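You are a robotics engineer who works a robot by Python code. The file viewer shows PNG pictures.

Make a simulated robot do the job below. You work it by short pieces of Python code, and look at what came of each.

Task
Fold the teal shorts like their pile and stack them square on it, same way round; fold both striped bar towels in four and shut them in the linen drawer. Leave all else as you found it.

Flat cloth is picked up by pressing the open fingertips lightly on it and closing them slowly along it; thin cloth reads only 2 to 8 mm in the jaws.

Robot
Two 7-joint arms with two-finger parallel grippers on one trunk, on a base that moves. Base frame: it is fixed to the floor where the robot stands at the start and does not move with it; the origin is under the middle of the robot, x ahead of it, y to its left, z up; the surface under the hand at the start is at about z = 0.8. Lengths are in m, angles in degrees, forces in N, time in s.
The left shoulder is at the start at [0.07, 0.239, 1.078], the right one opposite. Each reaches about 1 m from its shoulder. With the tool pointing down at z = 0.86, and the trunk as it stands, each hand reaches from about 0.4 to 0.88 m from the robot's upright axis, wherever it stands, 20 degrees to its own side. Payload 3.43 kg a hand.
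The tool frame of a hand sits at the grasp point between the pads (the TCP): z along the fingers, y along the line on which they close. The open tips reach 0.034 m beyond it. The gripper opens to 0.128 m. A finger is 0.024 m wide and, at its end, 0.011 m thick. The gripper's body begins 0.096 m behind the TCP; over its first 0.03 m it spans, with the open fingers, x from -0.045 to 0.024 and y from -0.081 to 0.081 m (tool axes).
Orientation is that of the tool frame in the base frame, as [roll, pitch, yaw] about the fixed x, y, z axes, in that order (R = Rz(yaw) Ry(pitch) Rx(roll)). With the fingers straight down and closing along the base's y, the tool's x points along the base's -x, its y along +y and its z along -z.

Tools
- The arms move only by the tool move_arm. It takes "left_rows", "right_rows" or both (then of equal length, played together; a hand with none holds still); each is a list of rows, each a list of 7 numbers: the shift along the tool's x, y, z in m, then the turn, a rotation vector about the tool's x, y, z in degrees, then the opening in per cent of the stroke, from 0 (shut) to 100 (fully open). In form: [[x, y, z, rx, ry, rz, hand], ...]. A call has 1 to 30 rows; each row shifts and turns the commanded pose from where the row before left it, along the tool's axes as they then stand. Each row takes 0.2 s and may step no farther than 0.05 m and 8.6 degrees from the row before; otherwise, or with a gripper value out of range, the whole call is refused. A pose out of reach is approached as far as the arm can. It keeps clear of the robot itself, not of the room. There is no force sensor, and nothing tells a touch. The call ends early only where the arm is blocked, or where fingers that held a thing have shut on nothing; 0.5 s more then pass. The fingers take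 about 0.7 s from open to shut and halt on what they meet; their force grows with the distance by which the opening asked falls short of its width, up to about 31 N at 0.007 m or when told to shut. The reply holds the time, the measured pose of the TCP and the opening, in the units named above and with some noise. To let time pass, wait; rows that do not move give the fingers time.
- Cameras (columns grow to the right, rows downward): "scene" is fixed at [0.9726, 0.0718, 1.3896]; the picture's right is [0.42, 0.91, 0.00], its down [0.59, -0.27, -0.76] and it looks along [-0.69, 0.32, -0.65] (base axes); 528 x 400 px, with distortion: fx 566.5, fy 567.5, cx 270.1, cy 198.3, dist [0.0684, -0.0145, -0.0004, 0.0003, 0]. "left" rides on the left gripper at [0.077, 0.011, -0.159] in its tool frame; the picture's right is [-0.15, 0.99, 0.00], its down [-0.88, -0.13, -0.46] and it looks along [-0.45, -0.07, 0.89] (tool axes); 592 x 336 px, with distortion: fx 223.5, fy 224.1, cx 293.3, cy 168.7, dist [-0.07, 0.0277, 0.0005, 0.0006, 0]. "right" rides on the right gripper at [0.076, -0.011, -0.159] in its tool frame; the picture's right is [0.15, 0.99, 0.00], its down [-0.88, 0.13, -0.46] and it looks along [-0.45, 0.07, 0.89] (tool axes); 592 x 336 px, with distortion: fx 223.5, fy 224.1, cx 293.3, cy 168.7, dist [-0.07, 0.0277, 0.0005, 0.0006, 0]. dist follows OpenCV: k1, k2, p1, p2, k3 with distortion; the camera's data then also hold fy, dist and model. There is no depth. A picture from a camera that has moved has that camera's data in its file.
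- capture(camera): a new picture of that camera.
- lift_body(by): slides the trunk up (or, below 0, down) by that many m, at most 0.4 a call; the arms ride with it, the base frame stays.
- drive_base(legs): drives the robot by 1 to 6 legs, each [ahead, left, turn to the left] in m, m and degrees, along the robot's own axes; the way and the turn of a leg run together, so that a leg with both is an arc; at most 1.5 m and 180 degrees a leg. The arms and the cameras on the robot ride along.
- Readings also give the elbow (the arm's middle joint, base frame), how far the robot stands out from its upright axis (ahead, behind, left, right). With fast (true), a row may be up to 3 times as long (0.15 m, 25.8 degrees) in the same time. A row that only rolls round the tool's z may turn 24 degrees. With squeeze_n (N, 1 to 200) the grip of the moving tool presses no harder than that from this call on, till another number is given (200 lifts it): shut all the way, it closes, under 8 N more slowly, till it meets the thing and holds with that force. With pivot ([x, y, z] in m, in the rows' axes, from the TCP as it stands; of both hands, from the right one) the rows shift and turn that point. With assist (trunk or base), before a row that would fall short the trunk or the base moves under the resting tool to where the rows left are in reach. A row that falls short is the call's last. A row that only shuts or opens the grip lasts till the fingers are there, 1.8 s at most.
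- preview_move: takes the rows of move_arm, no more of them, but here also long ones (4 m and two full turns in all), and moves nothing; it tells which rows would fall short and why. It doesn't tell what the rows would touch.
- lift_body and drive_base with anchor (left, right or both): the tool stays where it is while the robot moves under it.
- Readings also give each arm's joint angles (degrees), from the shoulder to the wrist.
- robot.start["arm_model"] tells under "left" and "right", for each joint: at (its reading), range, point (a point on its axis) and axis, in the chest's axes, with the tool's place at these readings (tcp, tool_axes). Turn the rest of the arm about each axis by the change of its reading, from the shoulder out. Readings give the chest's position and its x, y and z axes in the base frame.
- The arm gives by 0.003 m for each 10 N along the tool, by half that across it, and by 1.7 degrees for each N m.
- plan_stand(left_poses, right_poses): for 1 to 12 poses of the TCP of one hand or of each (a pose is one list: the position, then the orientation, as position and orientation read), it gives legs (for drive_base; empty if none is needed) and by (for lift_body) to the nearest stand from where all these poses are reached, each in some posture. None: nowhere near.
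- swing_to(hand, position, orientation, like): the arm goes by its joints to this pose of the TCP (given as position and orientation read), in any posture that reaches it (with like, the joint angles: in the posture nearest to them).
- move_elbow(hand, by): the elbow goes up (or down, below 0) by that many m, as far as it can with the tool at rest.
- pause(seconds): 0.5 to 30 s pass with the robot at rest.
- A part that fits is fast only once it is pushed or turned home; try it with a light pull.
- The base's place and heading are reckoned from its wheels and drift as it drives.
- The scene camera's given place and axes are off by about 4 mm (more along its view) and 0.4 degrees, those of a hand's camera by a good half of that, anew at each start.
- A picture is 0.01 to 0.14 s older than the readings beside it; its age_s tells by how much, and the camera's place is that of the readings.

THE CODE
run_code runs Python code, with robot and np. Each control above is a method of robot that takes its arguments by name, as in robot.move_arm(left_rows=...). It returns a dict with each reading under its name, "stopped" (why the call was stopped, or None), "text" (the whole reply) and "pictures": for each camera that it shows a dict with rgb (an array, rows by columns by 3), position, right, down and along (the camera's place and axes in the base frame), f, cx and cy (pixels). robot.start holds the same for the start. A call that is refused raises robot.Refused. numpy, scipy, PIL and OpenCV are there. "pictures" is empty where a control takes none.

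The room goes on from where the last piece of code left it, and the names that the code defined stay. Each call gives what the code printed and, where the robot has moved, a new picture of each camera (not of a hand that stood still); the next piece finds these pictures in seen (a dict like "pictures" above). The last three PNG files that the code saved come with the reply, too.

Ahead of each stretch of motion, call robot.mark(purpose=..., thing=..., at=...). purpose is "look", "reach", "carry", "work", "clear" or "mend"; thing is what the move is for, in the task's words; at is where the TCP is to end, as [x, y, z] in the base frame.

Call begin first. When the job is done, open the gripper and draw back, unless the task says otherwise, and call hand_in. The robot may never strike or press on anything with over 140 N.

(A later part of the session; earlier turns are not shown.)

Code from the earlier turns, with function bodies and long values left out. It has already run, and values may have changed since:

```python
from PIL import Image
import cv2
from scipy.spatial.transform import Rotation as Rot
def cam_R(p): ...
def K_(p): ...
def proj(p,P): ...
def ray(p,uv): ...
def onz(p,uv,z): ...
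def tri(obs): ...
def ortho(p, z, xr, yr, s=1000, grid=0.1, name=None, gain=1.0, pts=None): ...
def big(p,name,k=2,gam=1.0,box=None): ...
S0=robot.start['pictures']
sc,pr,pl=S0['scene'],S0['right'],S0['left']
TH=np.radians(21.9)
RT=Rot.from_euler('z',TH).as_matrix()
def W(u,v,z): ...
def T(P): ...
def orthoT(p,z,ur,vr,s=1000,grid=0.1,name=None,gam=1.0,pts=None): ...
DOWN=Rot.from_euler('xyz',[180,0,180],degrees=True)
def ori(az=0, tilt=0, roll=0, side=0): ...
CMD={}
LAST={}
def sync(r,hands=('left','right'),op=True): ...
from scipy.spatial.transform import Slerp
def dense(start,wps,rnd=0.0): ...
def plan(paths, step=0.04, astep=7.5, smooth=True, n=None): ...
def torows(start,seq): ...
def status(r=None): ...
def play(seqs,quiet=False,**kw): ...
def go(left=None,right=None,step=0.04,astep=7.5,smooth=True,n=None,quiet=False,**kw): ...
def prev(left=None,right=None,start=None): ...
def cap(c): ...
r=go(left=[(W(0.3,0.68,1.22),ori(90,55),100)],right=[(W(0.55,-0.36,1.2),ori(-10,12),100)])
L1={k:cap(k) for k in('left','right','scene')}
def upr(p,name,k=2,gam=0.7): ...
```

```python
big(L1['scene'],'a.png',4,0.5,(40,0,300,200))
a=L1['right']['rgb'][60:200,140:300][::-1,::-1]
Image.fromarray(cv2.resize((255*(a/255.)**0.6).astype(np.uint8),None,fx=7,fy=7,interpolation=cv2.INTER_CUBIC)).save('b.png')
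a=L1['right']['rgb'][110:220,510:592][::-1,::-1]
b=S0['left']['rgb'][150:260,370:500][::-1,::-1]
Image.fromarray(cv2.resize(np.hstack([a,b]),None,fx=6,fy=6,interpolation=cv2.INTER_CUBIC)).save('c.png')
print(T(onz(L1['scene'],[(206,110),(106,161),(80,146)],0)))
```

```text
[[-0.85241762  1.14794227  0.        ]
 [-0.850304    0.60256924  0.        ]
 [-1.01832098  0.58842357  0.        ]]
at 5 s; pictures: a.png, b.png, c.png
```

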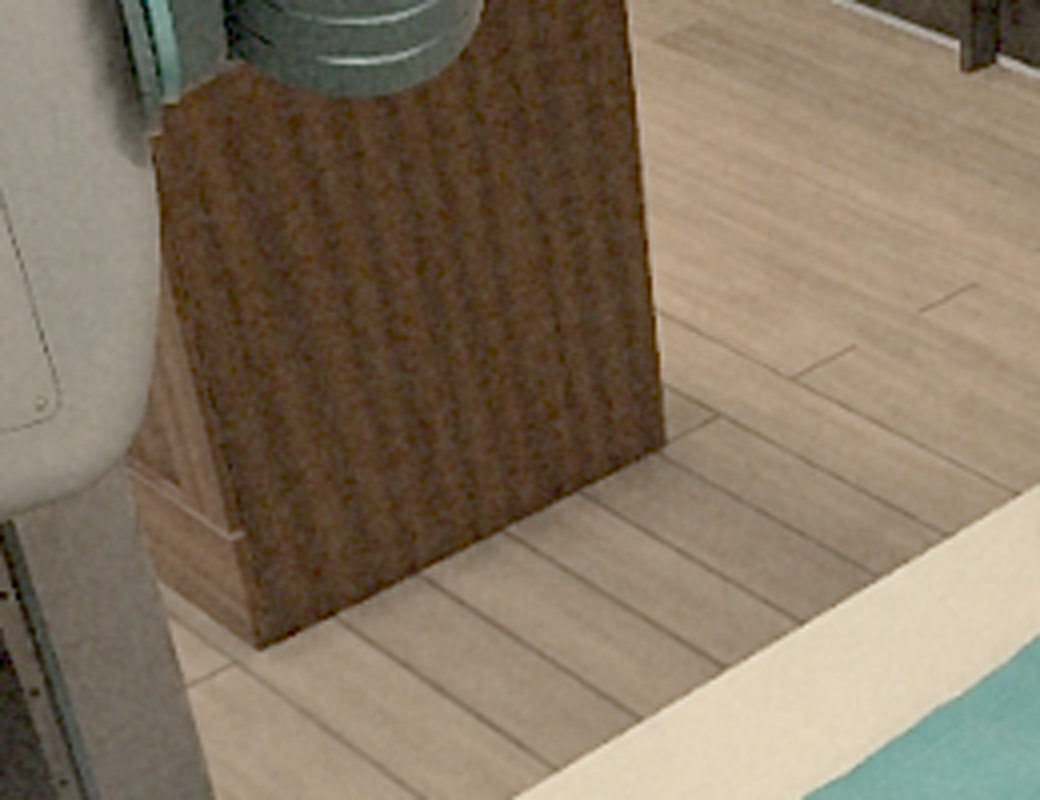

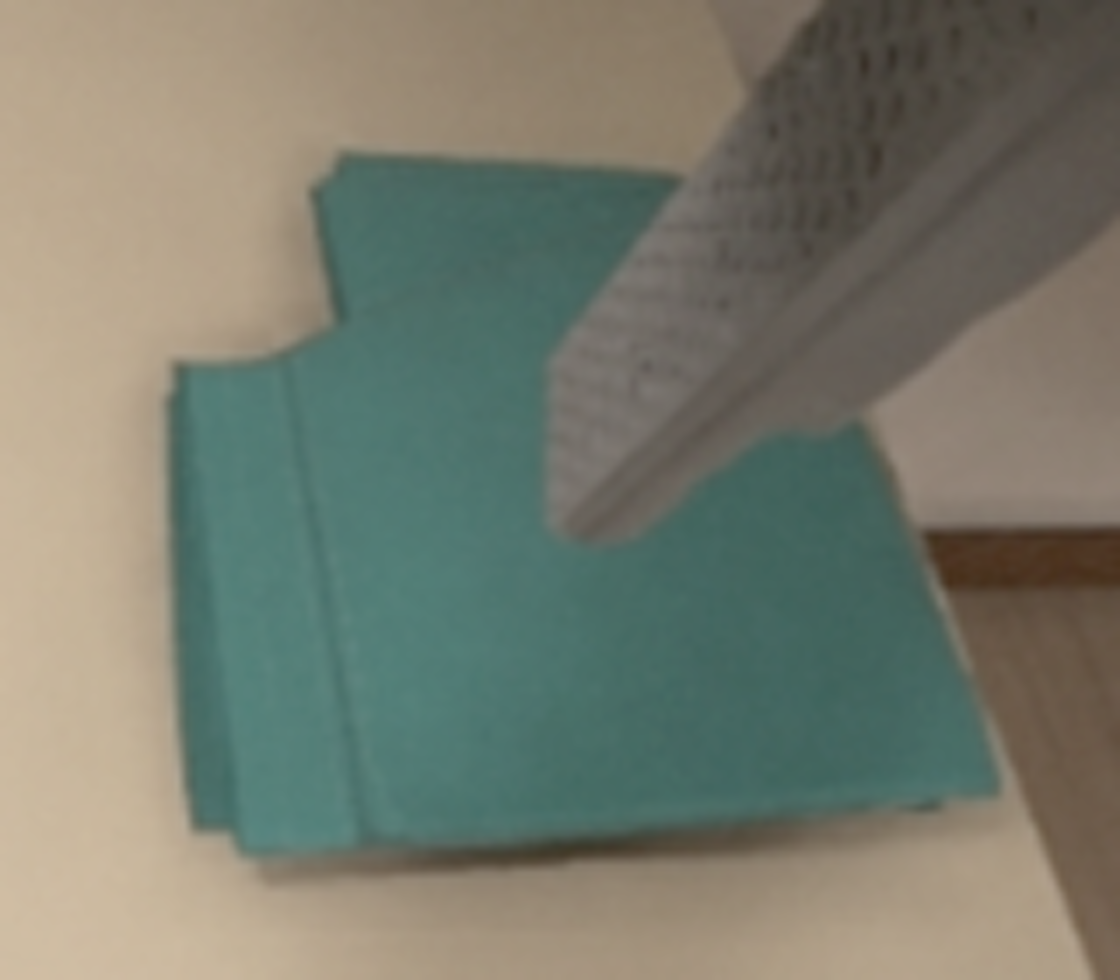

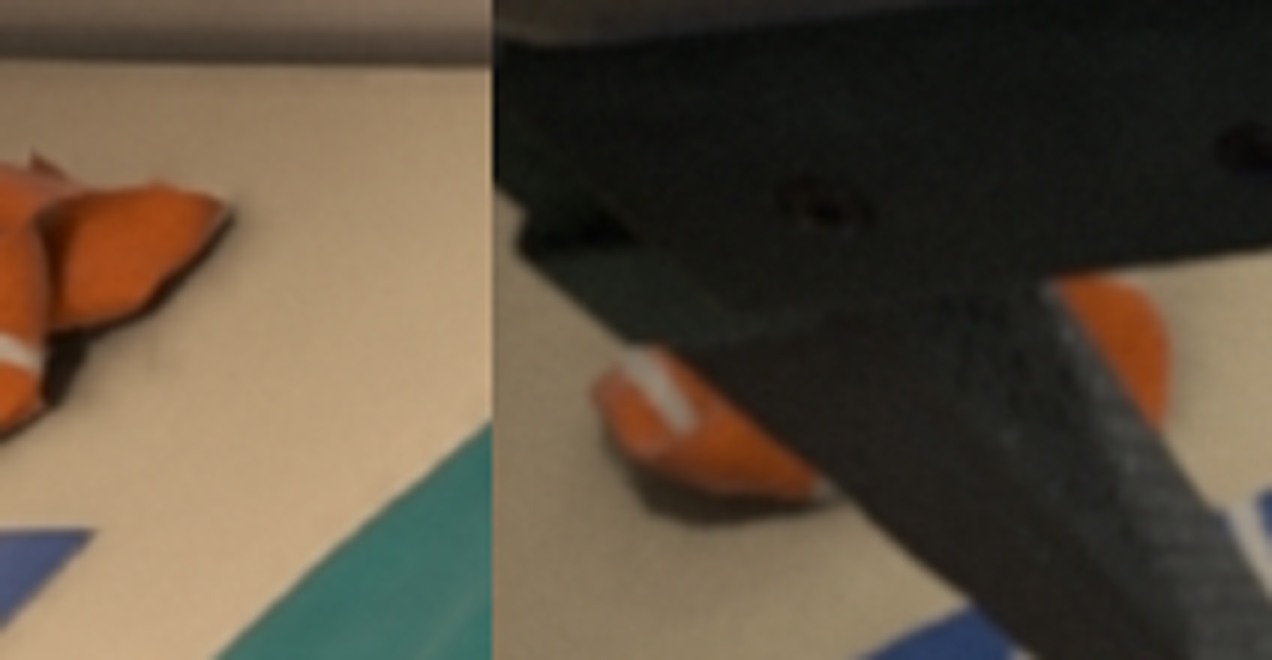

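```python
AM=robot.start['arm_model']
def fk(h,q):
    m=AM[h];R=np.eye(3);t=np.zeros(3);pts=[];axs=[]
    for i in range(7):
        p=np.array(m['point'][i]);a=np.array(m['axis'][i]);a=a/np.linalg.norm(a)
        pts.append(R@p+t);axs.append(R@a)
        th=np.radians(q[i]-m['at'][i]);Kx=np.array([[0,-a[2],a[1]],[a[2],0,-a[0]],[-a[1],a[0],0]])
        Ri=np.eye(3)+np.sin(th)*Kx+(1-np.cos(th))*Kx@Kx
        t=R@(p-Ri@p)+t;R=R@Ri
    return R@np.array(m['tcp'])+t,R@np.array(m['tool_axes']).T,np.array(pts),np.array(axs)
for h in('left','right'):
    p,R,pts,_=fk(h,LAST[h+'_joint angles']);C=np.array(LAST['chest axes']).T
    print(h,C@p+LAST['chest position'],LAST[h+'_position'],Rot.from_matrix(C@R).as_euler('xyz',degrees=True),LAST[h+'_orientation'])
    p,R,pts,ax=fk(h,[0,0,0,2,0,0,0]);print(p.round(3),pts.round(3),ax.round(2),R.round(2))
R1=L1['right'];sc=L1['scene']
print('room corner',T(onz(R1,[(54,124)],0)))
orthoT(sc,0.802,(0.28,1.0),(-0.3,0.75),s=1300,name='a.png',grid=0.05);
orthoT(S0['right'],0.802,(0.35,1.0),(-0.8,0.35),s=1200,name='b.png',grid=0.05);
big(sc,'c.png',3,0.45,(0,0,200,320))
```

```text
left [0.01862228 0.7386448  1.22306154] [0.0229, 0.7414, 1.2208] [-179.41281162   55.11220866  -67.42143023] [-179.9, 55.1, -67.8]
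[ 0.09   0.239 -1.001] [[ 0.066  0.161  0.001]
 [ 0.066  0.237  0.001]
 [ 0.067  0.237 -0.127]
 [ 0.1    0.238 -0.427]
 [ 0.072  0.238 -0.536]
 [ 0.081  0.239 -0.765]
 [ 0.083  0.239 -0.82 ]] [[ 0.   -1.   -0.  ]
 [ 1.   -0.    0.  ]
 [-0.   -0.    1.  ]
 [-0.   -1.   -0.  ]
 [-0.04 -0.    1.  ]
 [-0.   -1.   -0.  ]
 [-0.04 -0.    1.  ]] [[-1.    0.    0.04]
 [ 0.    1.    0.  ]
 [-0.04  0.   -1.  ]]
right [ 0.63935331 -0.13279893  1.20312351] [0.6436, -0.1304, 1.2008] [ 179.99255796   12.01087436 -168.0864539 ] [-179.9, 11.8, -168.1]
[ 0.09  -0.24  -1.002] [[ 0.066 -0.166  0.   ]
 [ 0.066 -0.242  0.   ]
 [ 0.067 -0.242 -0.129]
 [ 0.1   -0.241 -0.428]
 [ 0.072 -0.241 -0.537]
 [ 0.081 -0.24  -0.766]
 [ 0.083 -0.24  -0.821]] [[ 0.   -1.   -0.  ]
 [-1.    0.   -0.  ]
 [ 0.    0.   -1.  ]
 [ 0.   -1.   -0.  ]
 [ 0.04  0.   -1.  ]
 [-0.   -1.   -0.  ]
 [ 0.04  0.   -1.  ]] [[-1.    0.    0.04]
 [ 0.    1.    0.  ]
 [-0.04  0.   -1.  ]]
room corner [[ 1.09209674 -2.14379417  0.        ]]
at 5 s; pictures: a.png, b.png, c.png
```

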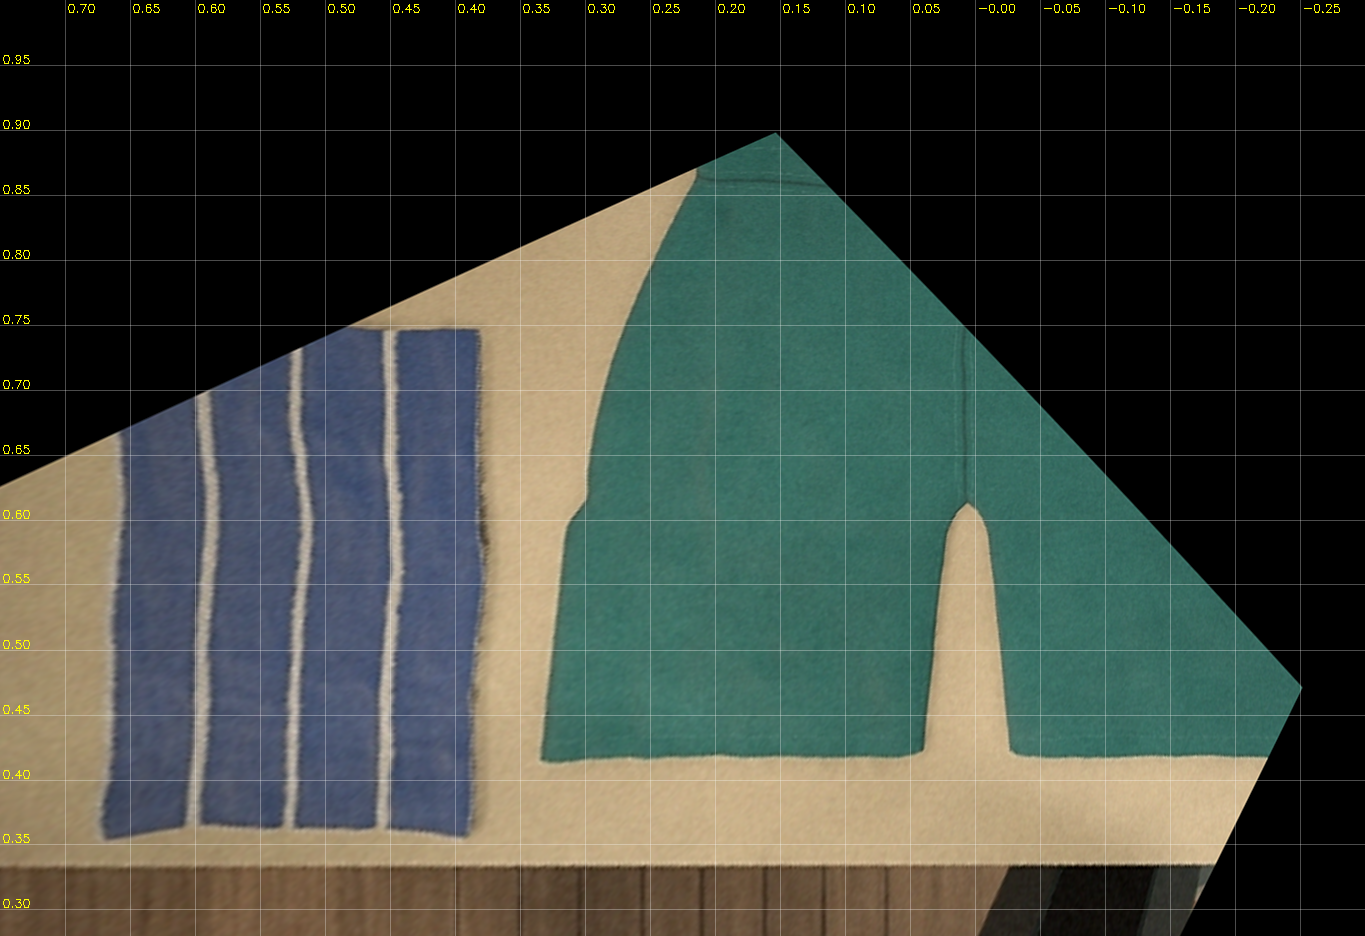

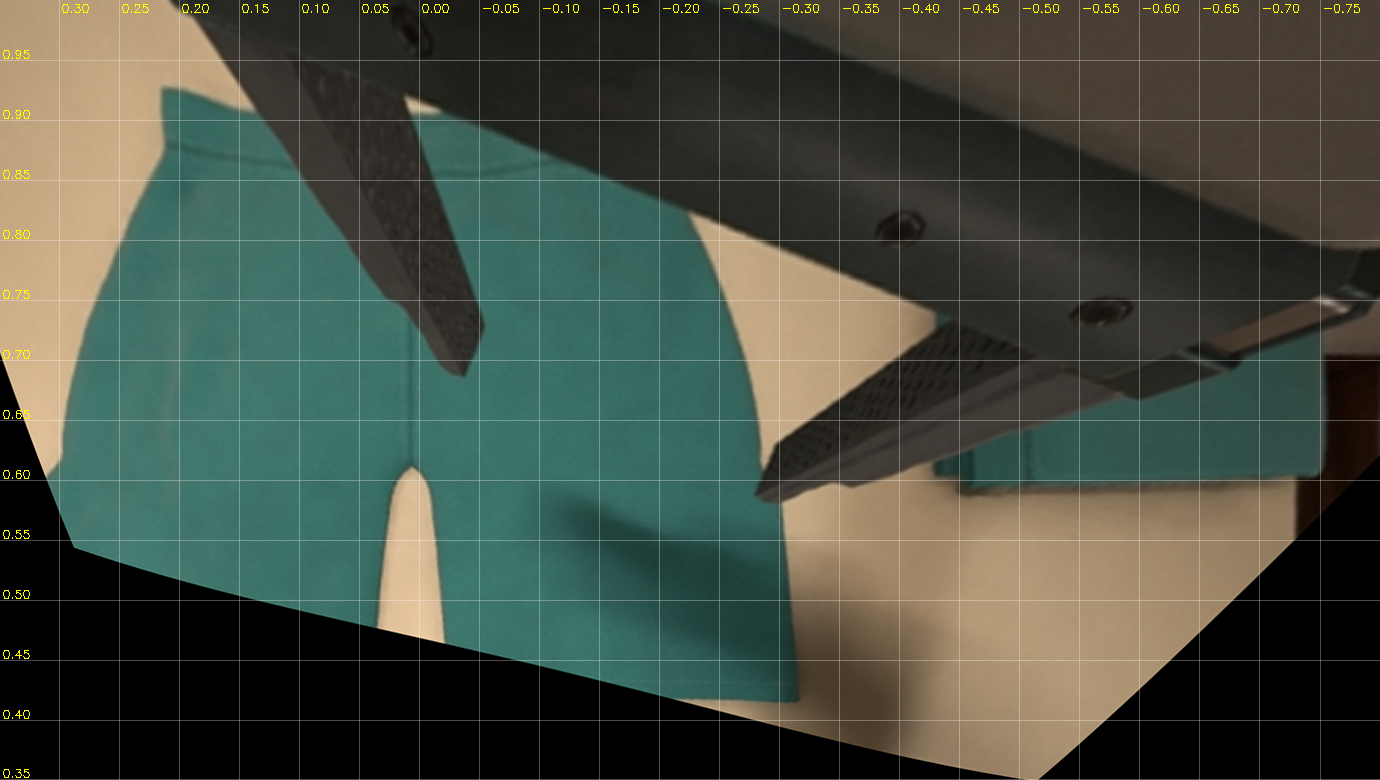

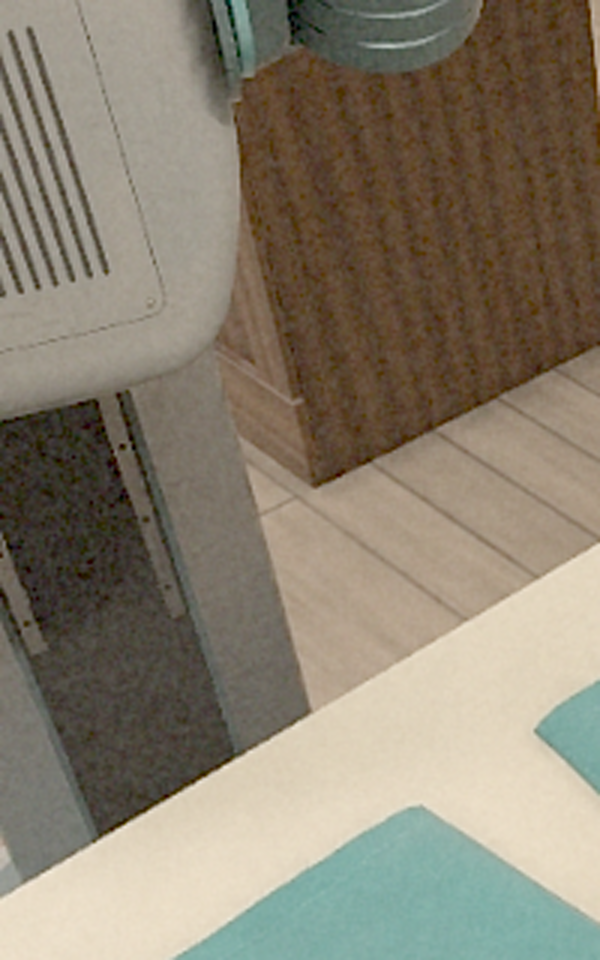

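```python
def crop(p,box,k=8,gam=0.6,tick=10):
    a=p['rgb'][box[1]:box[3],box[0]:box[2]]
    a=cv2.resize((255*(a/255.)**gam).astype(np.uint8),None,fx=k,fy=k,interpolation=cv2.INTER_CUBIC).copy()
    for x in range(-(-box[0]//tick)*tick,box[2],tick):
        c=int((x-box[0]+.5)*k);cv2.line(a,(c,0),(c,8),(255,255,0),1);cv2.putText(a,str(x),(c-10,20),0,.35,(255,255,0),1)
    for y in range(-(-box[1]//tick)*tick,box[3],tick):
        c=int((y-box[1]+.5)*k);cv2.line(a,(0,c),(8,c),(255,255,0),1);cv2.putText(a,str(y),(10,c+4),0,.35,(255,255,0),1)
    return a
def sv(a,n): Image.fromarray(a).save(n)
sv(crop(S0['right'],(0,135,170,215),8),'a.png');sv(crop(R1,(145,65,290,190),8),'b.png');sv(crop(S0['left'],(0,270,100,336),10),'c.png')
for x in(0.1,0.13,0.16,0.2):
    d=ray(sc,[(30,133),(70,115),(79,60)]);o=sc['position'];print(x,(o+d*((x-o[0])/d[:,0])[:,None]).round(3).tolist())
for x in(-0.1,-0.05,0,0.05):
    d=ray(sc,[(103,238),(72,115),(0,250)]);o=sc['position'];print('col',x,(o+d*((x-o[0])/d[:,0])[:,None]).round(3).tolist())
```

```text
0.1 [[0.1, 0.041, 0.868], [0.1, 0.108, 0.885], [0.1, 0.142, 0.976]]
0.13 [[0.13, 0.042, 0.885], [0.13, 0.107, 0.902], [0.13, 0.14, 0.99]]
0.16 [[0.16, 0.043, 0.903], [0.16, 0.105, 0.919], [0.16, 0.137, 1.004]]
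0.2 [[0.2, 0.045, 0.927], [0.2, 0.104, 0.943], [0.2, 0.134, 1.023]]
col -0.1 [[-0.1, 0.116, 0.422], [-0.1, 0.12, 0.768], [-0.1, -0.1, 0.473]]
col -0.05 [[-0.05, 0.114, 0.467], [-0.05, 0.118, 0.797], [-0.05, -0.092, 0.516]]
col 0 [[0.0, 0.112, 0.512], [0.0, 0.115, 0.826], [0.0, -0.084, 0.559]]
col 0.05 [[0.05, 0.11, 0.557], [0.05, 0.113, 0.855], [0.05, -0.076, 0.602]]
at 5 s; pictures: a.png, b.png, c.png
```

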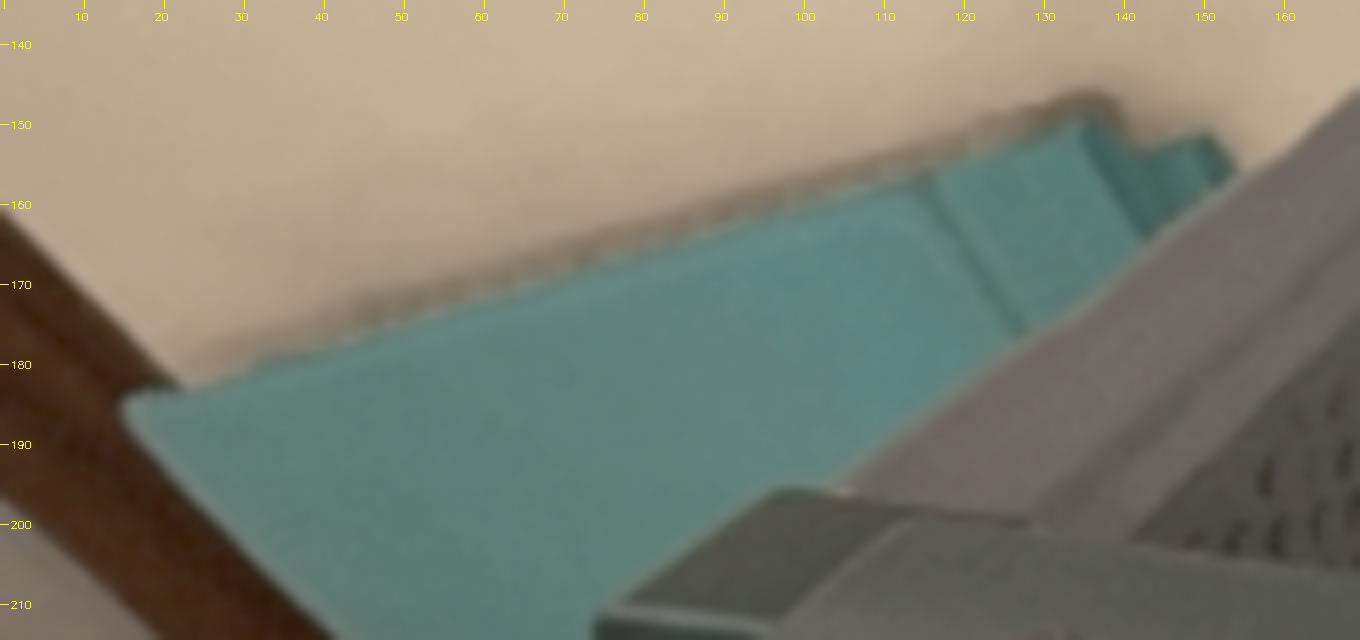

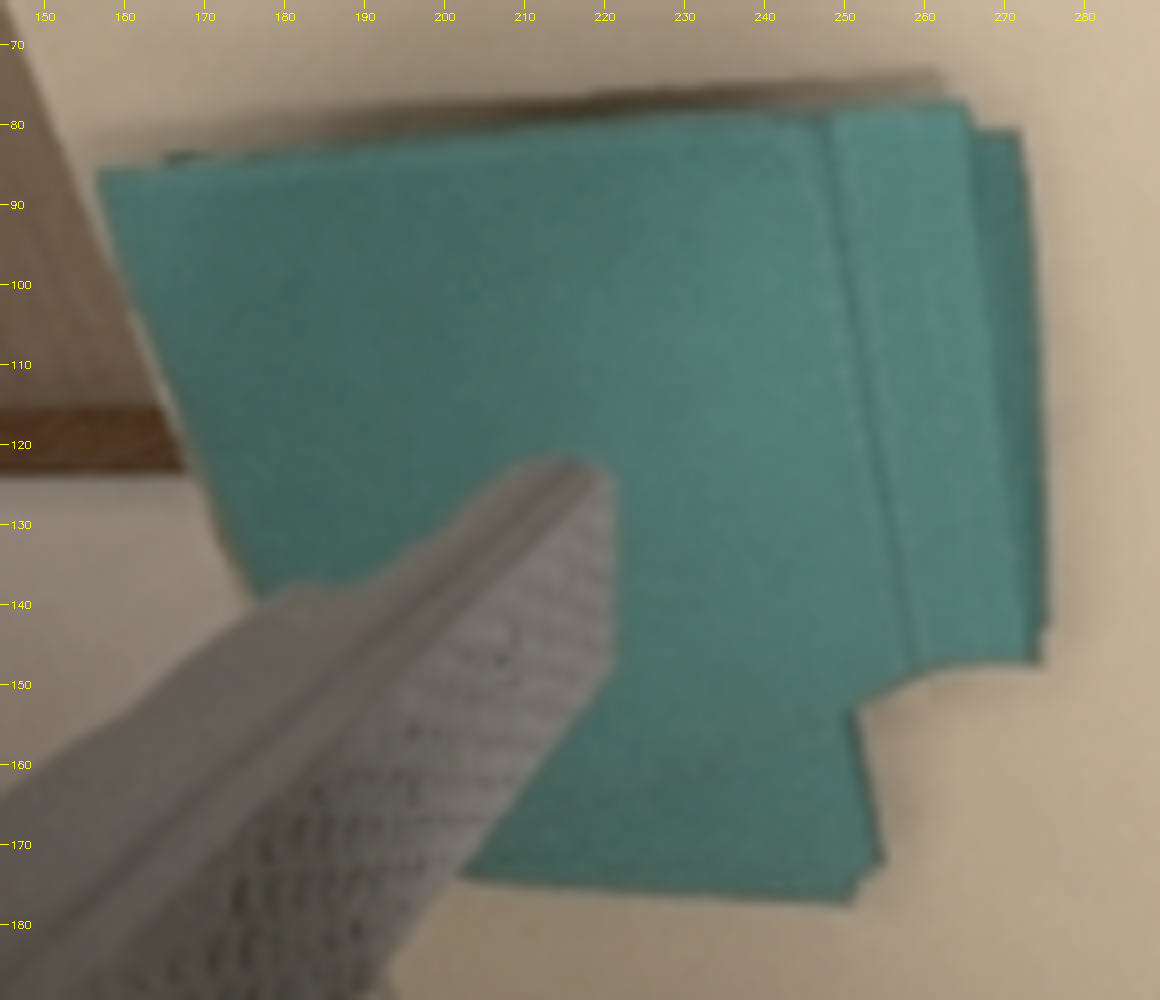

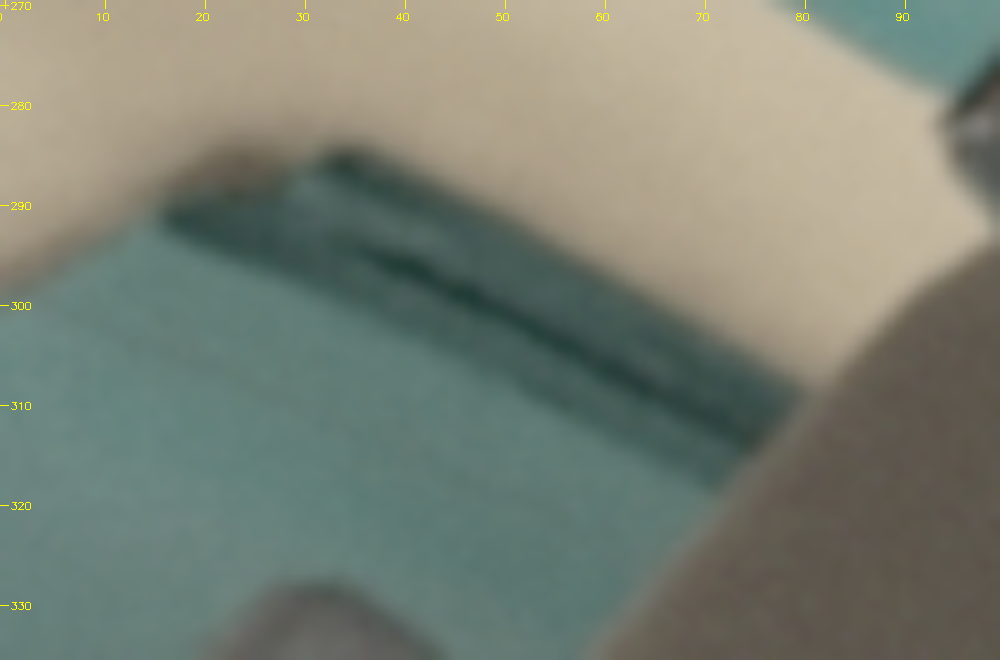

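```python
for n,a,b in[('fold-spine',(15,184.5),(156.5,86)),('band-spine',(114.5,157),(247.5,78.5)),('waist-spine',(134.5,150),(265.3,77.3)),('lower waist',(150,151),(272,81))]:
    X,e=tri([(S0['right'],a),(R1,b)]);print(n,T(X).round(4),np.round(e,4))
for z in(0.82,0.835):
    print(z,T(onz(R1,[(156.5,86),(176,139),(265.3,77.3),(272.5,147.5),(274.5,147.5),(251,153),(251,177.5),(255,172),(202,174)],z)).round(3).tolist())
orthoT(R1,0.83,(0.52,0.98),(-0.78,-0.36),s=2200,name='a.png',grid=0.05,gam=.6);
```

```text
fold-spine [ 0.5965 -0.698   0.8327] [0.0009 0.0009]
band-spine [ 0.59   -0.4782  0.8309] [0.0007 0.0007]
waist-spine [ 0.5887 -0.4378  0.8273] [0.0003 0.0003]
lower waist [ 0.6022 -0.4258  0.8089] [0.0009 0.0009]
0.82 [[0.601, -0.707, 0.82], [0.75, -0.711, 0.82], [0.591, -0.439, 0.82], [0.783, -0.439, 0.82], [0.783, -0.434, 0.82], [0.801, -0.503, 0.82], [0.893, -0.517, 0.82], [0.871, -0.501, 0.82], [0.878, -0.672, 0.82]]
0.835 [[0.597, -0.697, 0.835], [0.741, -0.7, 0.835], [0.587, -0.437, 0.835], [0.773, -0.437, 0.835], [0.773, -0.431, 0.835], [0.79, -0.499, 0.835], [0.88, -0.512, 0.835], [0.859, -0.497, 0.835], [0.866, -0.663, 0.835]]
at 5 s; pictures: a.png
```

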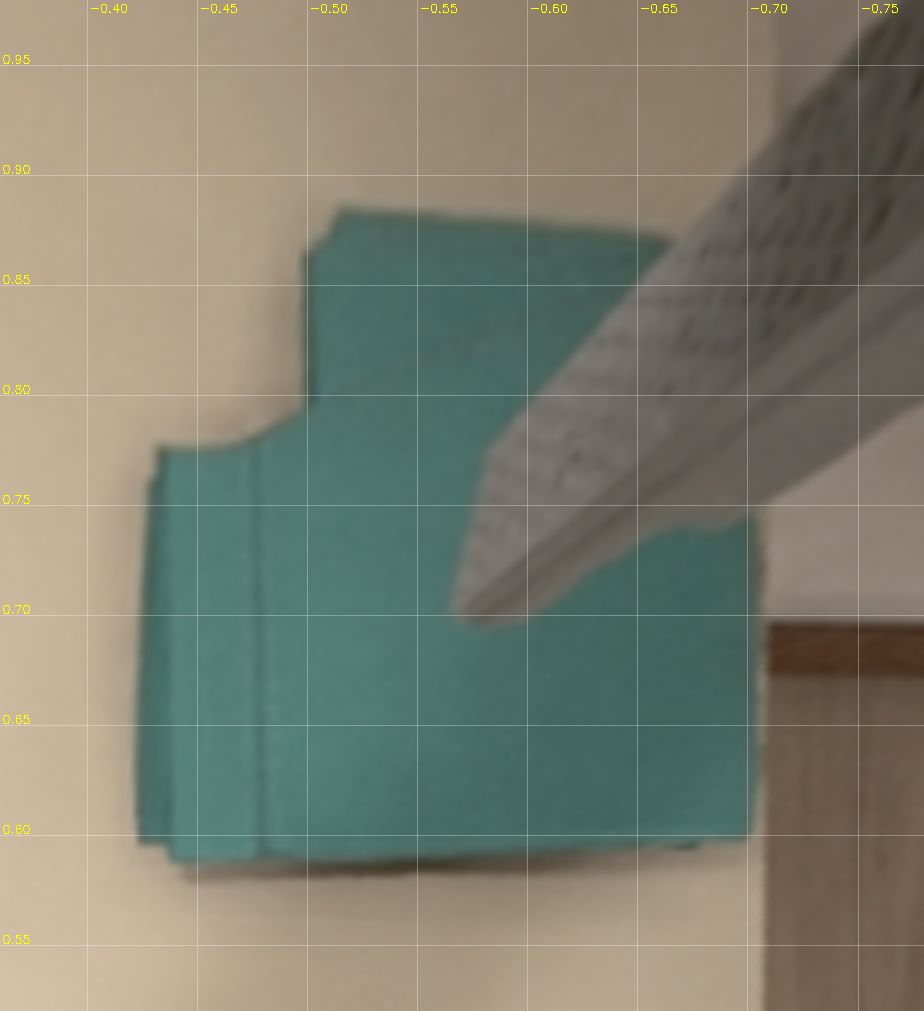

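```python
import time
def ik(h,p,R,q0,it=60):
    m=AM[h];lo,hi=np.array(m['range']).T;q=np.array(q0,float)
    for k in range(it):
        P,Rm,pts,ax=fk(h,q)
        e=np.r_[p-P,0.3*Rot.from_matrix(R@Rm.T).as_rotvec()]
        if np.linalg.norm(e)<2e-4 and k>3:break
        J=np.vstack([np.cross(ax,P-pts).T,0.3*ax.T])
        Wt=np.ones(7)
        for _ in range(3):
            Jw=J*Wt;dq=Wt*(Jw.T@np.linalg.solve(Jw@Jw.T+1e-4*np.eye(6),e))
            qn=q+np.degrees(dq);bad=((qn<lo)|(qn>hi))&(Wt>0)&((q<=lo+.01)|(q>=hi-.01))
            if not bad.any():break
            Wt[bad]=0
        s=min(1,0.3/max(1e-9,np.abs(dq).max()));q=np.clip(q+np.degrees(dq)*s,lo,hi)
    return q,np.linalg.norm(e),pts
def inchest(pT,Rw,base,cz=1.078):
    # base=(u,v,heading) in the table frame
    Rb=Rot.from_euler('z',base[2],degrees=True).as_matrix()
    return Rb.T@(np.array(pT)-[base[0],base[1],cz])-[0.0036,0.0025,0],Rb.T@RT.T@Rw.as_matrix()
Q0={'right':[95,30,-80,80,-70,90,-80],'left':[95,30,-80,80,70,-90,80]}
for h in Q0: print(h,fk(h,Q0[h])[0].round(2),fk(h,Q0[h])[2][3].round(2),fk(h,Q0[h])[1].round(1).tolist())
def segd(a,b,c,d):
    t=np.linspace(0,1,8)[:,None];A=a+(b-a)*t;B=c+(d-c)*t
    return np.linalg.norm(A[:,None]-B[None],axis=2).min()
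def check(base,L,Rr,cz=1.078,q0=None,verbose=True):
    out={}
    for h,w in(('left',L),('right',Rr)):
        p,R=inchest(w[0],w[1],base,cz);q,e,pts=ik(h,p,R,(q0 or Q0)[h]);out[h]=(q,e,pts,p)
    S={h:[(o[2][1],o[2][3]),(o[2][3],o[2][5]),(o[2][5],o[3])] for h,o in out.items()}
    d=min(segd(*a,*b) for a in S['left'] for b in S['right'])
    if verbose: print(base,*[f"{h[0]} e{o[1]:.3f} q{o[0].round(0).astype(int).tolist()} w{o[2][5].round(2).tolist()}" for h,o in out.items()],'d %.2f'%d)
    return out,d
for b in[(0.05,-0.05,35),(0.1,-0.1,35),(0.1,-0.15,45),(0.15,-0.15,40)]:
    check(b,((0.445,0.315,0.835),ori(90,0)),((0.885,0.195,0.835),ori(90,0)))
for b in[(0.05,-0.6,35),(0.1,-0.6,35),(0.1,-0.7,45),(0.1,-0.8,45),(0.1,-0.7,35)]:
    check(b,((0.445,-0.32,0.835),ori(90,45)),((0.885,-0.2,0.835),ori(90,45)))
```

```text
right [ 0.66 -0.11 -0.1 ] [ 0.45 -0.43  0.04] [[-0.7, 0.7, -0.1], [0.7, 0.6, 0.4], [0.3, 0.2, -0.9]]
left [ 0.79  0.21 -0.09] [0.45 0.42 0.04] [[-0.8, -0.5, 0.4], [-0.5, 0.9, 0.1], [-0.4, -0.2, -0.9]]
(0.05, -0.05, 35) l e0.000 q[80, 26, -78, 111, 84, -100, 139] w[0.53, 0.07, -0.01] r e0.241 q[111, 39, -125, 74, -87, 68, -172] w[0.71, -0.37, 0.03] d 0.46
(0.1, -0.1, 35) l e0.000 q[79, 36, -78, 117, 85, -99, 135] w[0.52, 0.14, -0.01] r e0.203 q[95, 36, -97, 71, -97, 83, -172] w[0.73, -0.3, 0.02] d 0.46
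(0.1, -0.15, 45) l e0.000 q[81, 26, -79, 104, 84, -99, 122] w[0.57, 0.08, -0.01] r e0.177 q[107, 40, -121, 72, -83, 72, -172] w[0.71, -0.38, 0.02] d 0.46
(0.15, -0.15, 40) l e0.000 q[80, 39, -78, 117, 86, -98, 127] w[0.52, 0.16, -0.01] r e0.153 q[91, 35, -91, 72, -97, 87, -172] w[0.73, -0.29, 0.01] d 0.46
(0.05, -0.6, 35) l e0.000 q[96, -6, -108, 110, 82, -115, 169] w[0.38, -0.14, -0.08] r e0.244 q[110, 34, -136, 70, -84, 13, -172] w[0.72, -0.37, -0.02] d 0.29
(0.1, -0.6, 35) l e0.021 q[96, -3, -107, 117, 84, -115, 172] w[0.36, -0.11, -0.07] r e0.144 q[104, 33, -126, 75, -88, 18, -172] w[0.71, -0.29, -0.05] d 0.28
(0.1, -0.7, 45) l e0.000 q[96, 0, -108, 115, 72, -113, 159] w[0.39, -0.1, -0.08] r e0.163 q[97, 39, -112, 69, -95, 27, -172] w[0.72, -0.37, -0.05] d 0.32
(0.1, -0.8, 45) l e0.000 q[91, 13, -103, 113, 59, -115, 143] w[0.46, -0.03, -0.08] r e0.114 q[93, 23, -114, 54, -89, 24, -172] w[0.77, -0.24, -0.07] d 0.33
(0.1, -0.7, 35) l e0.000 q[96, 10, -110, 123, 75, -115, 167] w[0.4, -0.03, -0.08] r e0.201 q[95, 26, -110, 60, -95, 27, -172] w[0.76, -0.25, -0.04] d 0.33
at 5 s; pictures: none, as the robot has not moved
```

```python
Q0={'right':[95,30,-80,80,90,-90,10],'left':[95,30,-80,80,90,-90,10]}
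for b in[(0.05,-0.05,35),(0.1,-0.1,35),(0.1,-0.15,45),(0.15,-0.15,40),(0.12,-0.2,40)]:
    check(b,((0.445,0.315,0.835),ori(90,0)),((0.885,0.195,0.835),ori(90,0)))
print()
for b in[(0.05,-0.6,35),(0.1,-0.7,45),(0.1,-0.8,45),(0.1,-0.7,35),(0.12,-0.65,40),(0.12,-0.75,40),(0.12,-0.85,40)]:
    check(b,((0.445,-0.32,0.835),ori(90,45)),((0.885,-0.2,0.835),ori(90,45)))
print()
for b in[(0.1,-0.6,20),(0.1,-0.5,20),(0.12,-0.65,40),(0.12,-0.55,40),(0.12,-0.75,40)]:
    check(b,((0.628,-0.02,0.835),ori(90,0)),((0.628,-0.26,0.835),ori(90,0)))
for b in[(0.12,-0.95,40),(0.12,-1.05,40),(0.12,-1.15,40)]:
    check(b,((0.605,-0.7,0.87),ori(90,45)),((0.845,-0.7,0.87),ori(90,45)))
```

```text
(0.05, -0.05, 35) l e0.000 q[86, 27, -86, 111, 87, -93, 139] w[0.53, 0.07, -0.01] r e0.000 q[89, 16, -87, 31, 87, -90, -41] w[0.82, -0.28, -0.01] d 0.39
(0.1, -0.1, 35) l e0.000 q[86, 37, -86, 117, 88, -93, 135] w[0.52, 0.14, -0.01] r e0.000 q[88, 15, -87, 39, 87, -91, -31] w[0.81, -0.21, -0.01] d 0.43
(0.1, -0.15, 45) l e0.000 q[86, 27, -86, 104, 87, -93, 122] w[0.57, 0.08, -0.01] r e0.000 q[88, 25, -87, 45, 87, -91, -25] w[0.8, -0.31, -0.01] d 0.44
(0.15, -0.15, 40) l e0.000 q[86, 40, -86, 117, 88, -93, 127] w[0.52, 0.16, -0.01] r e0.000 q[88, 21, -87, 53, 87, -91, -18] w[0.78, -0.21, -0.01] d 0.45
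(0.12, -0.2, 40) l e0.000 q[86, 39, -86, 107, 88, -93, 118] w[0.58, 0.18, -0.01] r e0.003 q[89, 2, -87, 13, 87, -90, -39] w[0.83, -0.19, -0.01] d 0.38

(0.05, -0.6, 35) l e0.000 q[96, -5, -108, 110, 82, -115, 169] w[0.38, -0.14, -0.08] r e0.000 q[78, 17, -65, 33, 99, -60, -51] w[0.81, -0.29, -0.08] d 0.18
(0.1, -0.7, 45) l e0.000 q[95, 0, -108, 115, 71, -114, 159] w[0.39, -0.1, -0.08] r e0.000 q[76, 26, -68, 47, 93, -53, -34] w[0.79, -0.32, -0.08] d 0.26
(0.1, -0.8, 45) l e0.000 q[91, 13, -104, 113, 60, -114, 143] w[0.46, -0.03, -0.08] r e0.036 q[80, 8, -66, 19, 97, -53, -47] w[0.83, -0.24, -0.09] d 0.20
(0.1, -0.7, 35) l e0.000 q[96, 10, -110, 123, 75, -115, 167] w[0.4, -0.03, -0.08] r e0.002 q[82, -1, -63, 10, 99, -57, -57] w[0.83, -0.18, -0.08] d 0.19
(0.12, -0.65, 40) l e0.001 q[96, -1, -109, 122, 80, -115, 172] w[0.35, -0.09, -0.08] r e0.000 q[75, 27, -70, 58, 91, -53, -28] w[0.76, -0.28, -0.08] d 0.26
(0.12, -0.75, 40) l e0.000 q[95, 13, -109, 122, 69, -114, 159] w[0.41, -0.01, -0.08] r e0.000 q[81, 3, -64, 16, 96, -55, -50] w[0.83, -0.2, -0.08] d 0.23
(0.12, -0.85, 40) l e0.000 q[90, 26, -103, 119, 56, -114, 140] w[0.48, 0.07, -0.08] r e0.094 q[78, -2, -68, 19, 94, -51, -43] w[0.81, -0.12, -0.11] d 0.22

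(0.1, -0.6, 20) l e0.000 q[86, 45, -85, 78, 87, -92, 103] w[0.69, 0.36, -0.01] r e0.000 q[88, -4, -89, 71, 88, -91, 5] w[0.61, 0.14, -0.01] d 0.24
(0.1, -0.5, 20) l e0.000 q[86, 42, -85, 90, 87, -92, 118] w[0.66, 0.27, -0.01] r e0.000 q[88, 10, -88, 92, 88, -92, 12] w[0.57, 0.04, -0.01] d 0.24
(0.12, -0.65, 40) l e0.000 q[88, 14, -86, 47, 86, -91, 83] w[0.79, 0.15, -0.01] r e0.000 q[88, 17, -88, 86, 88, -92, 19] w[0.64, -0.03, -0.01] d 0.23
(0.12, -0.55, 40) l e0.000 q[87, 15, -86, 66, 86, -92, 101] w[0.73, 0.08, -0.01] r e0.000 q[87, 29, -87, 105, 88, -92, 25] w[0.57, -0.11, -0.01] d 0.24
(0.12, -0.75, 40) l e0.023 q[89, 3, -87, 7, 87, -89, 55] w[0.83, 0.23, -0.01] r e0.000 q[88, 2, -88, 60, 88, -91, 8] w[0.7, 0.05, -0.01] d 0.20
(0.12, -0.95, 40) l e0.000 q[97, -18, -103, 87, 77, -115, 151] w[0.42, -0.25, -0.04] r e0.000 q[73, 57, -71, 96, 92, -52, -16] w[0.61, -0.4, -0.04] d 0.23
(0.12, -1.05, 40) l e0.000 q[95, -7, -103, 90, 70, -114, 143] w[0.49, -0.17, -0.04] r e0.000 q[75, 44, -71, 85, 88, -53, -14] w[0.67, -0.33, -0.04] d 0.23
(0.12, -1.15, 40) l e0.000 q[90, 4, -97, 90, 58, -115, 131] w[0.55, -0.1, -0.04] r e0.000 q[77, 30, -71, 69, 87, -54, -16] w[0.73, -0.25, -0.04] d 0.23
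at 5 s; pictures: none, as the robot has not moved
```

```python
def margin(base,L,Rr,cz=1.078):
    out,d=check(base,L,Rr,cz,verbose=False);m=99
    for h,o in out.items():
        lo,hi=np.array(AM[h]['range']).T
        if o[1]>0.001:return -1
        m=min(m,(o[0]-lo).min(),(hi-o[0]).min(),o[0][3]-20)
    return min(m,(d-0.18)*200)
for ub in(0.03,0.08,0.13):
  for hd in(35,45,55,65):
    a=max((margin((ub,v,hd),((0.445,0.315,0.835),ori(90,0)),((0.885,0.195,0.835),ori(90,0))),v) for v in np.arange(-0.35,0.16,0.05))
    b=max((margin((ub,v,hd),((0.445,-0.32,0.835),ori(90,35)),((0.885,-0.2,0.835),ori(90,40))),v) for v in np.arange(-0.95,-0.45,0.05))
    print(ub,hd,np.round(a,2),np.round(b,2))
```

```text
0.03 35 [21.48  0.05] [-1.  -0.6]
0.03 45 [22.02 -0.05] [ 0.55 -0.55]
0.03 55 [22.5 -0.1] [ 1.68 -0.7 ]
0.03 65 [14.31 -0.2 ] [ 6.21 -0.75]
0.08 35 [21.92 -0.05] [ 0.47 -0.65]
0.08 45 [22.06 -0.1 ] [ 0.93 -0.6 ]
0.08 55 [22.41 -0.15] [ 1.13 -0.75]
0.08 65 [22.28 -0.2 ] [ 8.7 -0.8]
0.13 35 [21.67 -0.1 ] [ 0.5 -0.7]
0.13 45 [22.24 -0.15] [ 0.74 -0.65]
0.13 55 [22.44 -0.2 ] [ 1.7 -0.8]
0.13 65 [23.14 -0.3 ] [ 9.65 -0.85]
at 5 s; pictures: none, as the robot has not moved
```

```python
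def basepose():
    x,y,h=LAST['robot x, y, heading'];p=T([x,y,0]);return np.array([p[0],p[1],h-np.degrees(TH)])
def drive(targets,**kw):
    # straight legs to table-frame stands (u,v,heading); a turning leg is an arc, so solve for it
    b=basepose();legs=[]
    for t in targets:
        t=np.array(t,float);dh=(t[2]-b[2]+180)%360-180;a=np.radians(b[2]);d=t[:2]-b[:2]
        loc=np.array([np.cos(a)*d[0]+np.sin(a)*d[1],-np.sin(a)*d[0]+np.cos(a)*d[1]])
        w=np.radians(dh)
        if abs(w)>1e-4:
            V=np.array([[np.sin(w),-(1-np.cos(w))],[1-np.cos(w),np.sin(w)]])/w;loc=np.linalg.solve(V,loc)
        legs.append([float(loc[0]),float(loc[1]),float(dh)]);b=t
    r=robot.drive_base(legs=legs,**kw);sync(r);status(r);print('base T',basepose().round(3))
    if r['stopped']:print(r['text'])
    return r
robot.mark(purpose='reach',thing='teal shorts',at=W(0.43,0.49,1.2).tolist())
r=drive([(0,0,60)])
L2={k:cap(k) for k in('left','right','scene')}
upr(L2['left'],'a.png');upr(L2['right'],'b.png',gam=.9)
```

```text
left T [-0.6333  0.3879  1.2207] err mm [0. 0. 0.] deg 0.0 open 0.1279 J [61.7, 147.0, -39.0, 123.6, 72.4, -108.3, 87.7] elb [-0.54  0.05  1.26]
right T [0.4316 0.4938 1.2009] err mm [0. 0. 0.] deg 0.0 open 0.1279 J [121.8, 24.6, -85.7, 77.3, -73.0, 104.1, -135.7] elb [0.54 0.16 1.29]
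t 9.4 stopped None base [-0.0013, 0.0042, 82.0] out [0.68, 0.3, 0.8, 0.46] chest z 1.0769
base T [0.00e+00 4.00e-03 6.01e+01]
at 9 s; pictures: scene, right, left, a.png, b.png
```

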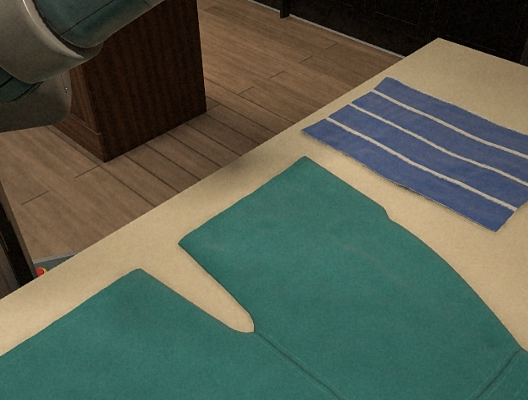

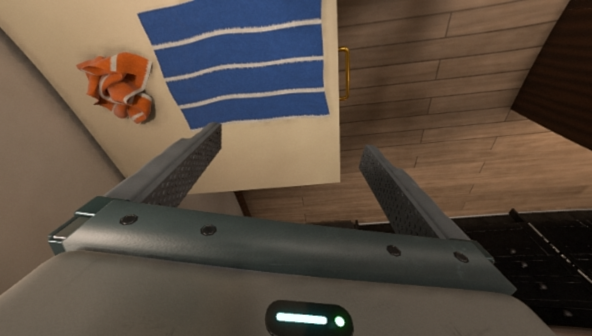

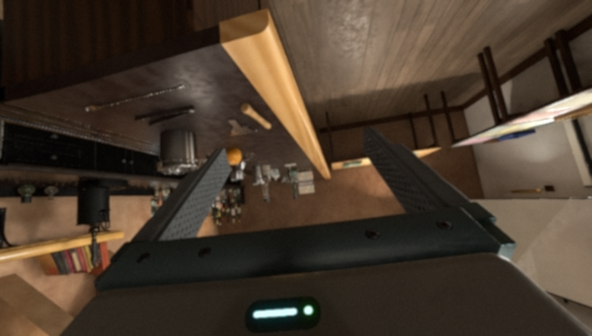

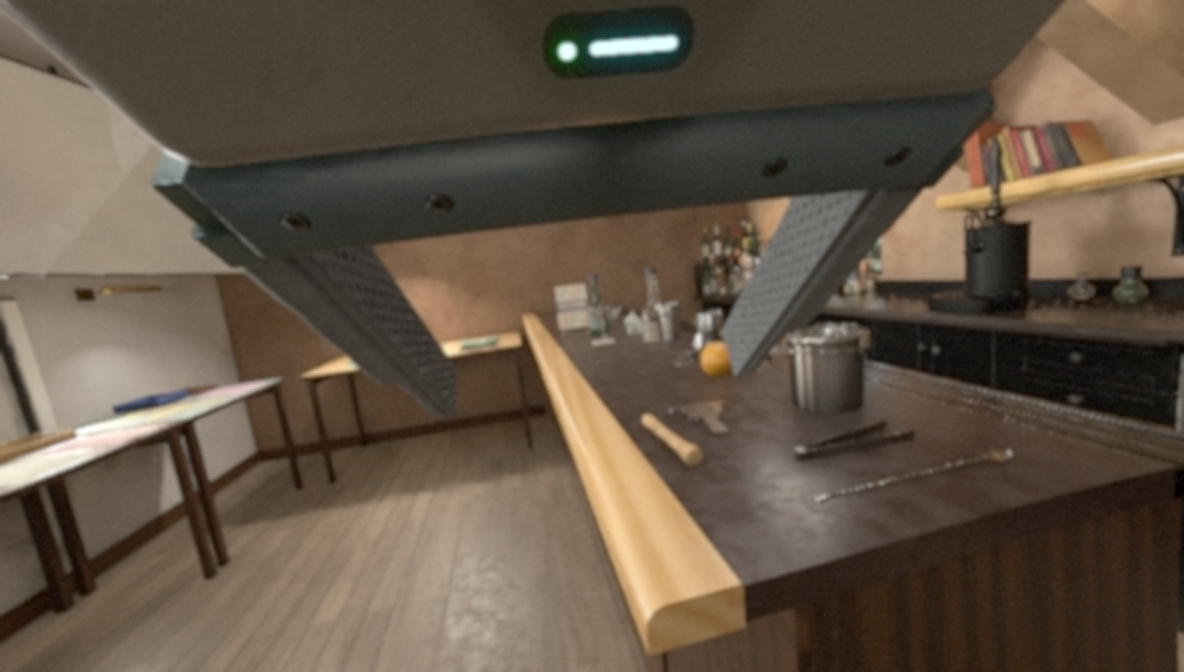

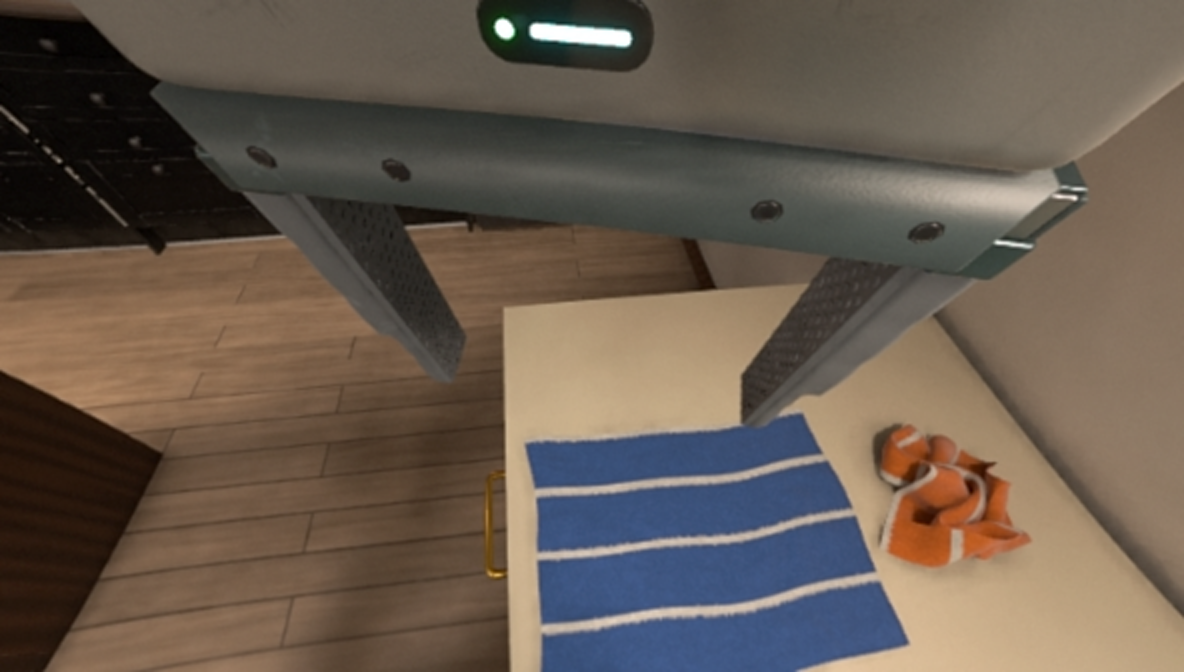

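```python
wl=[(W(-0.3,0.58,1.15),ori(90,35),100),(W(0.02,0.52,1.0),ori(5,28),100)]
r=prev(left=wl)
if 'every row' in r['text']:
    robot.mark(purpose='reach',thing='teal shorts',at=wl[-1][0].tolist())
    go(left=wl,step=0.045,astep=8)
    L3={'left':cap('left')}
    upr(L3['left'],'a.png',gam=.6)
```

```text
every row is in reach
left T [0.0193 0.5207 1.001 ] err mm [-0.7  0.7  1. ] deg 0.3 open 0.1279 J [-22.3, 123.8, 31.9, 135.1, 115.0, -44.3, 2.4] elb [-0.41  0.46  1.3 ]
right T [0.4317 0.4939 1.2009] err mm [0.  0.1 0. ] deg 0.0 open 0.1279 J [122.0, 24.7, -85.7, 77.6, -72.9, 104.2, -135.4] elb [0.54 0.16 1.29]
t 15.5 stopped None base [-0.0013, 0.0042, 82.0] out [0.68, 0.3, 0.67, 0.46] chest z 1.0766
at 16 s; pictures: scene, left, a.png
```

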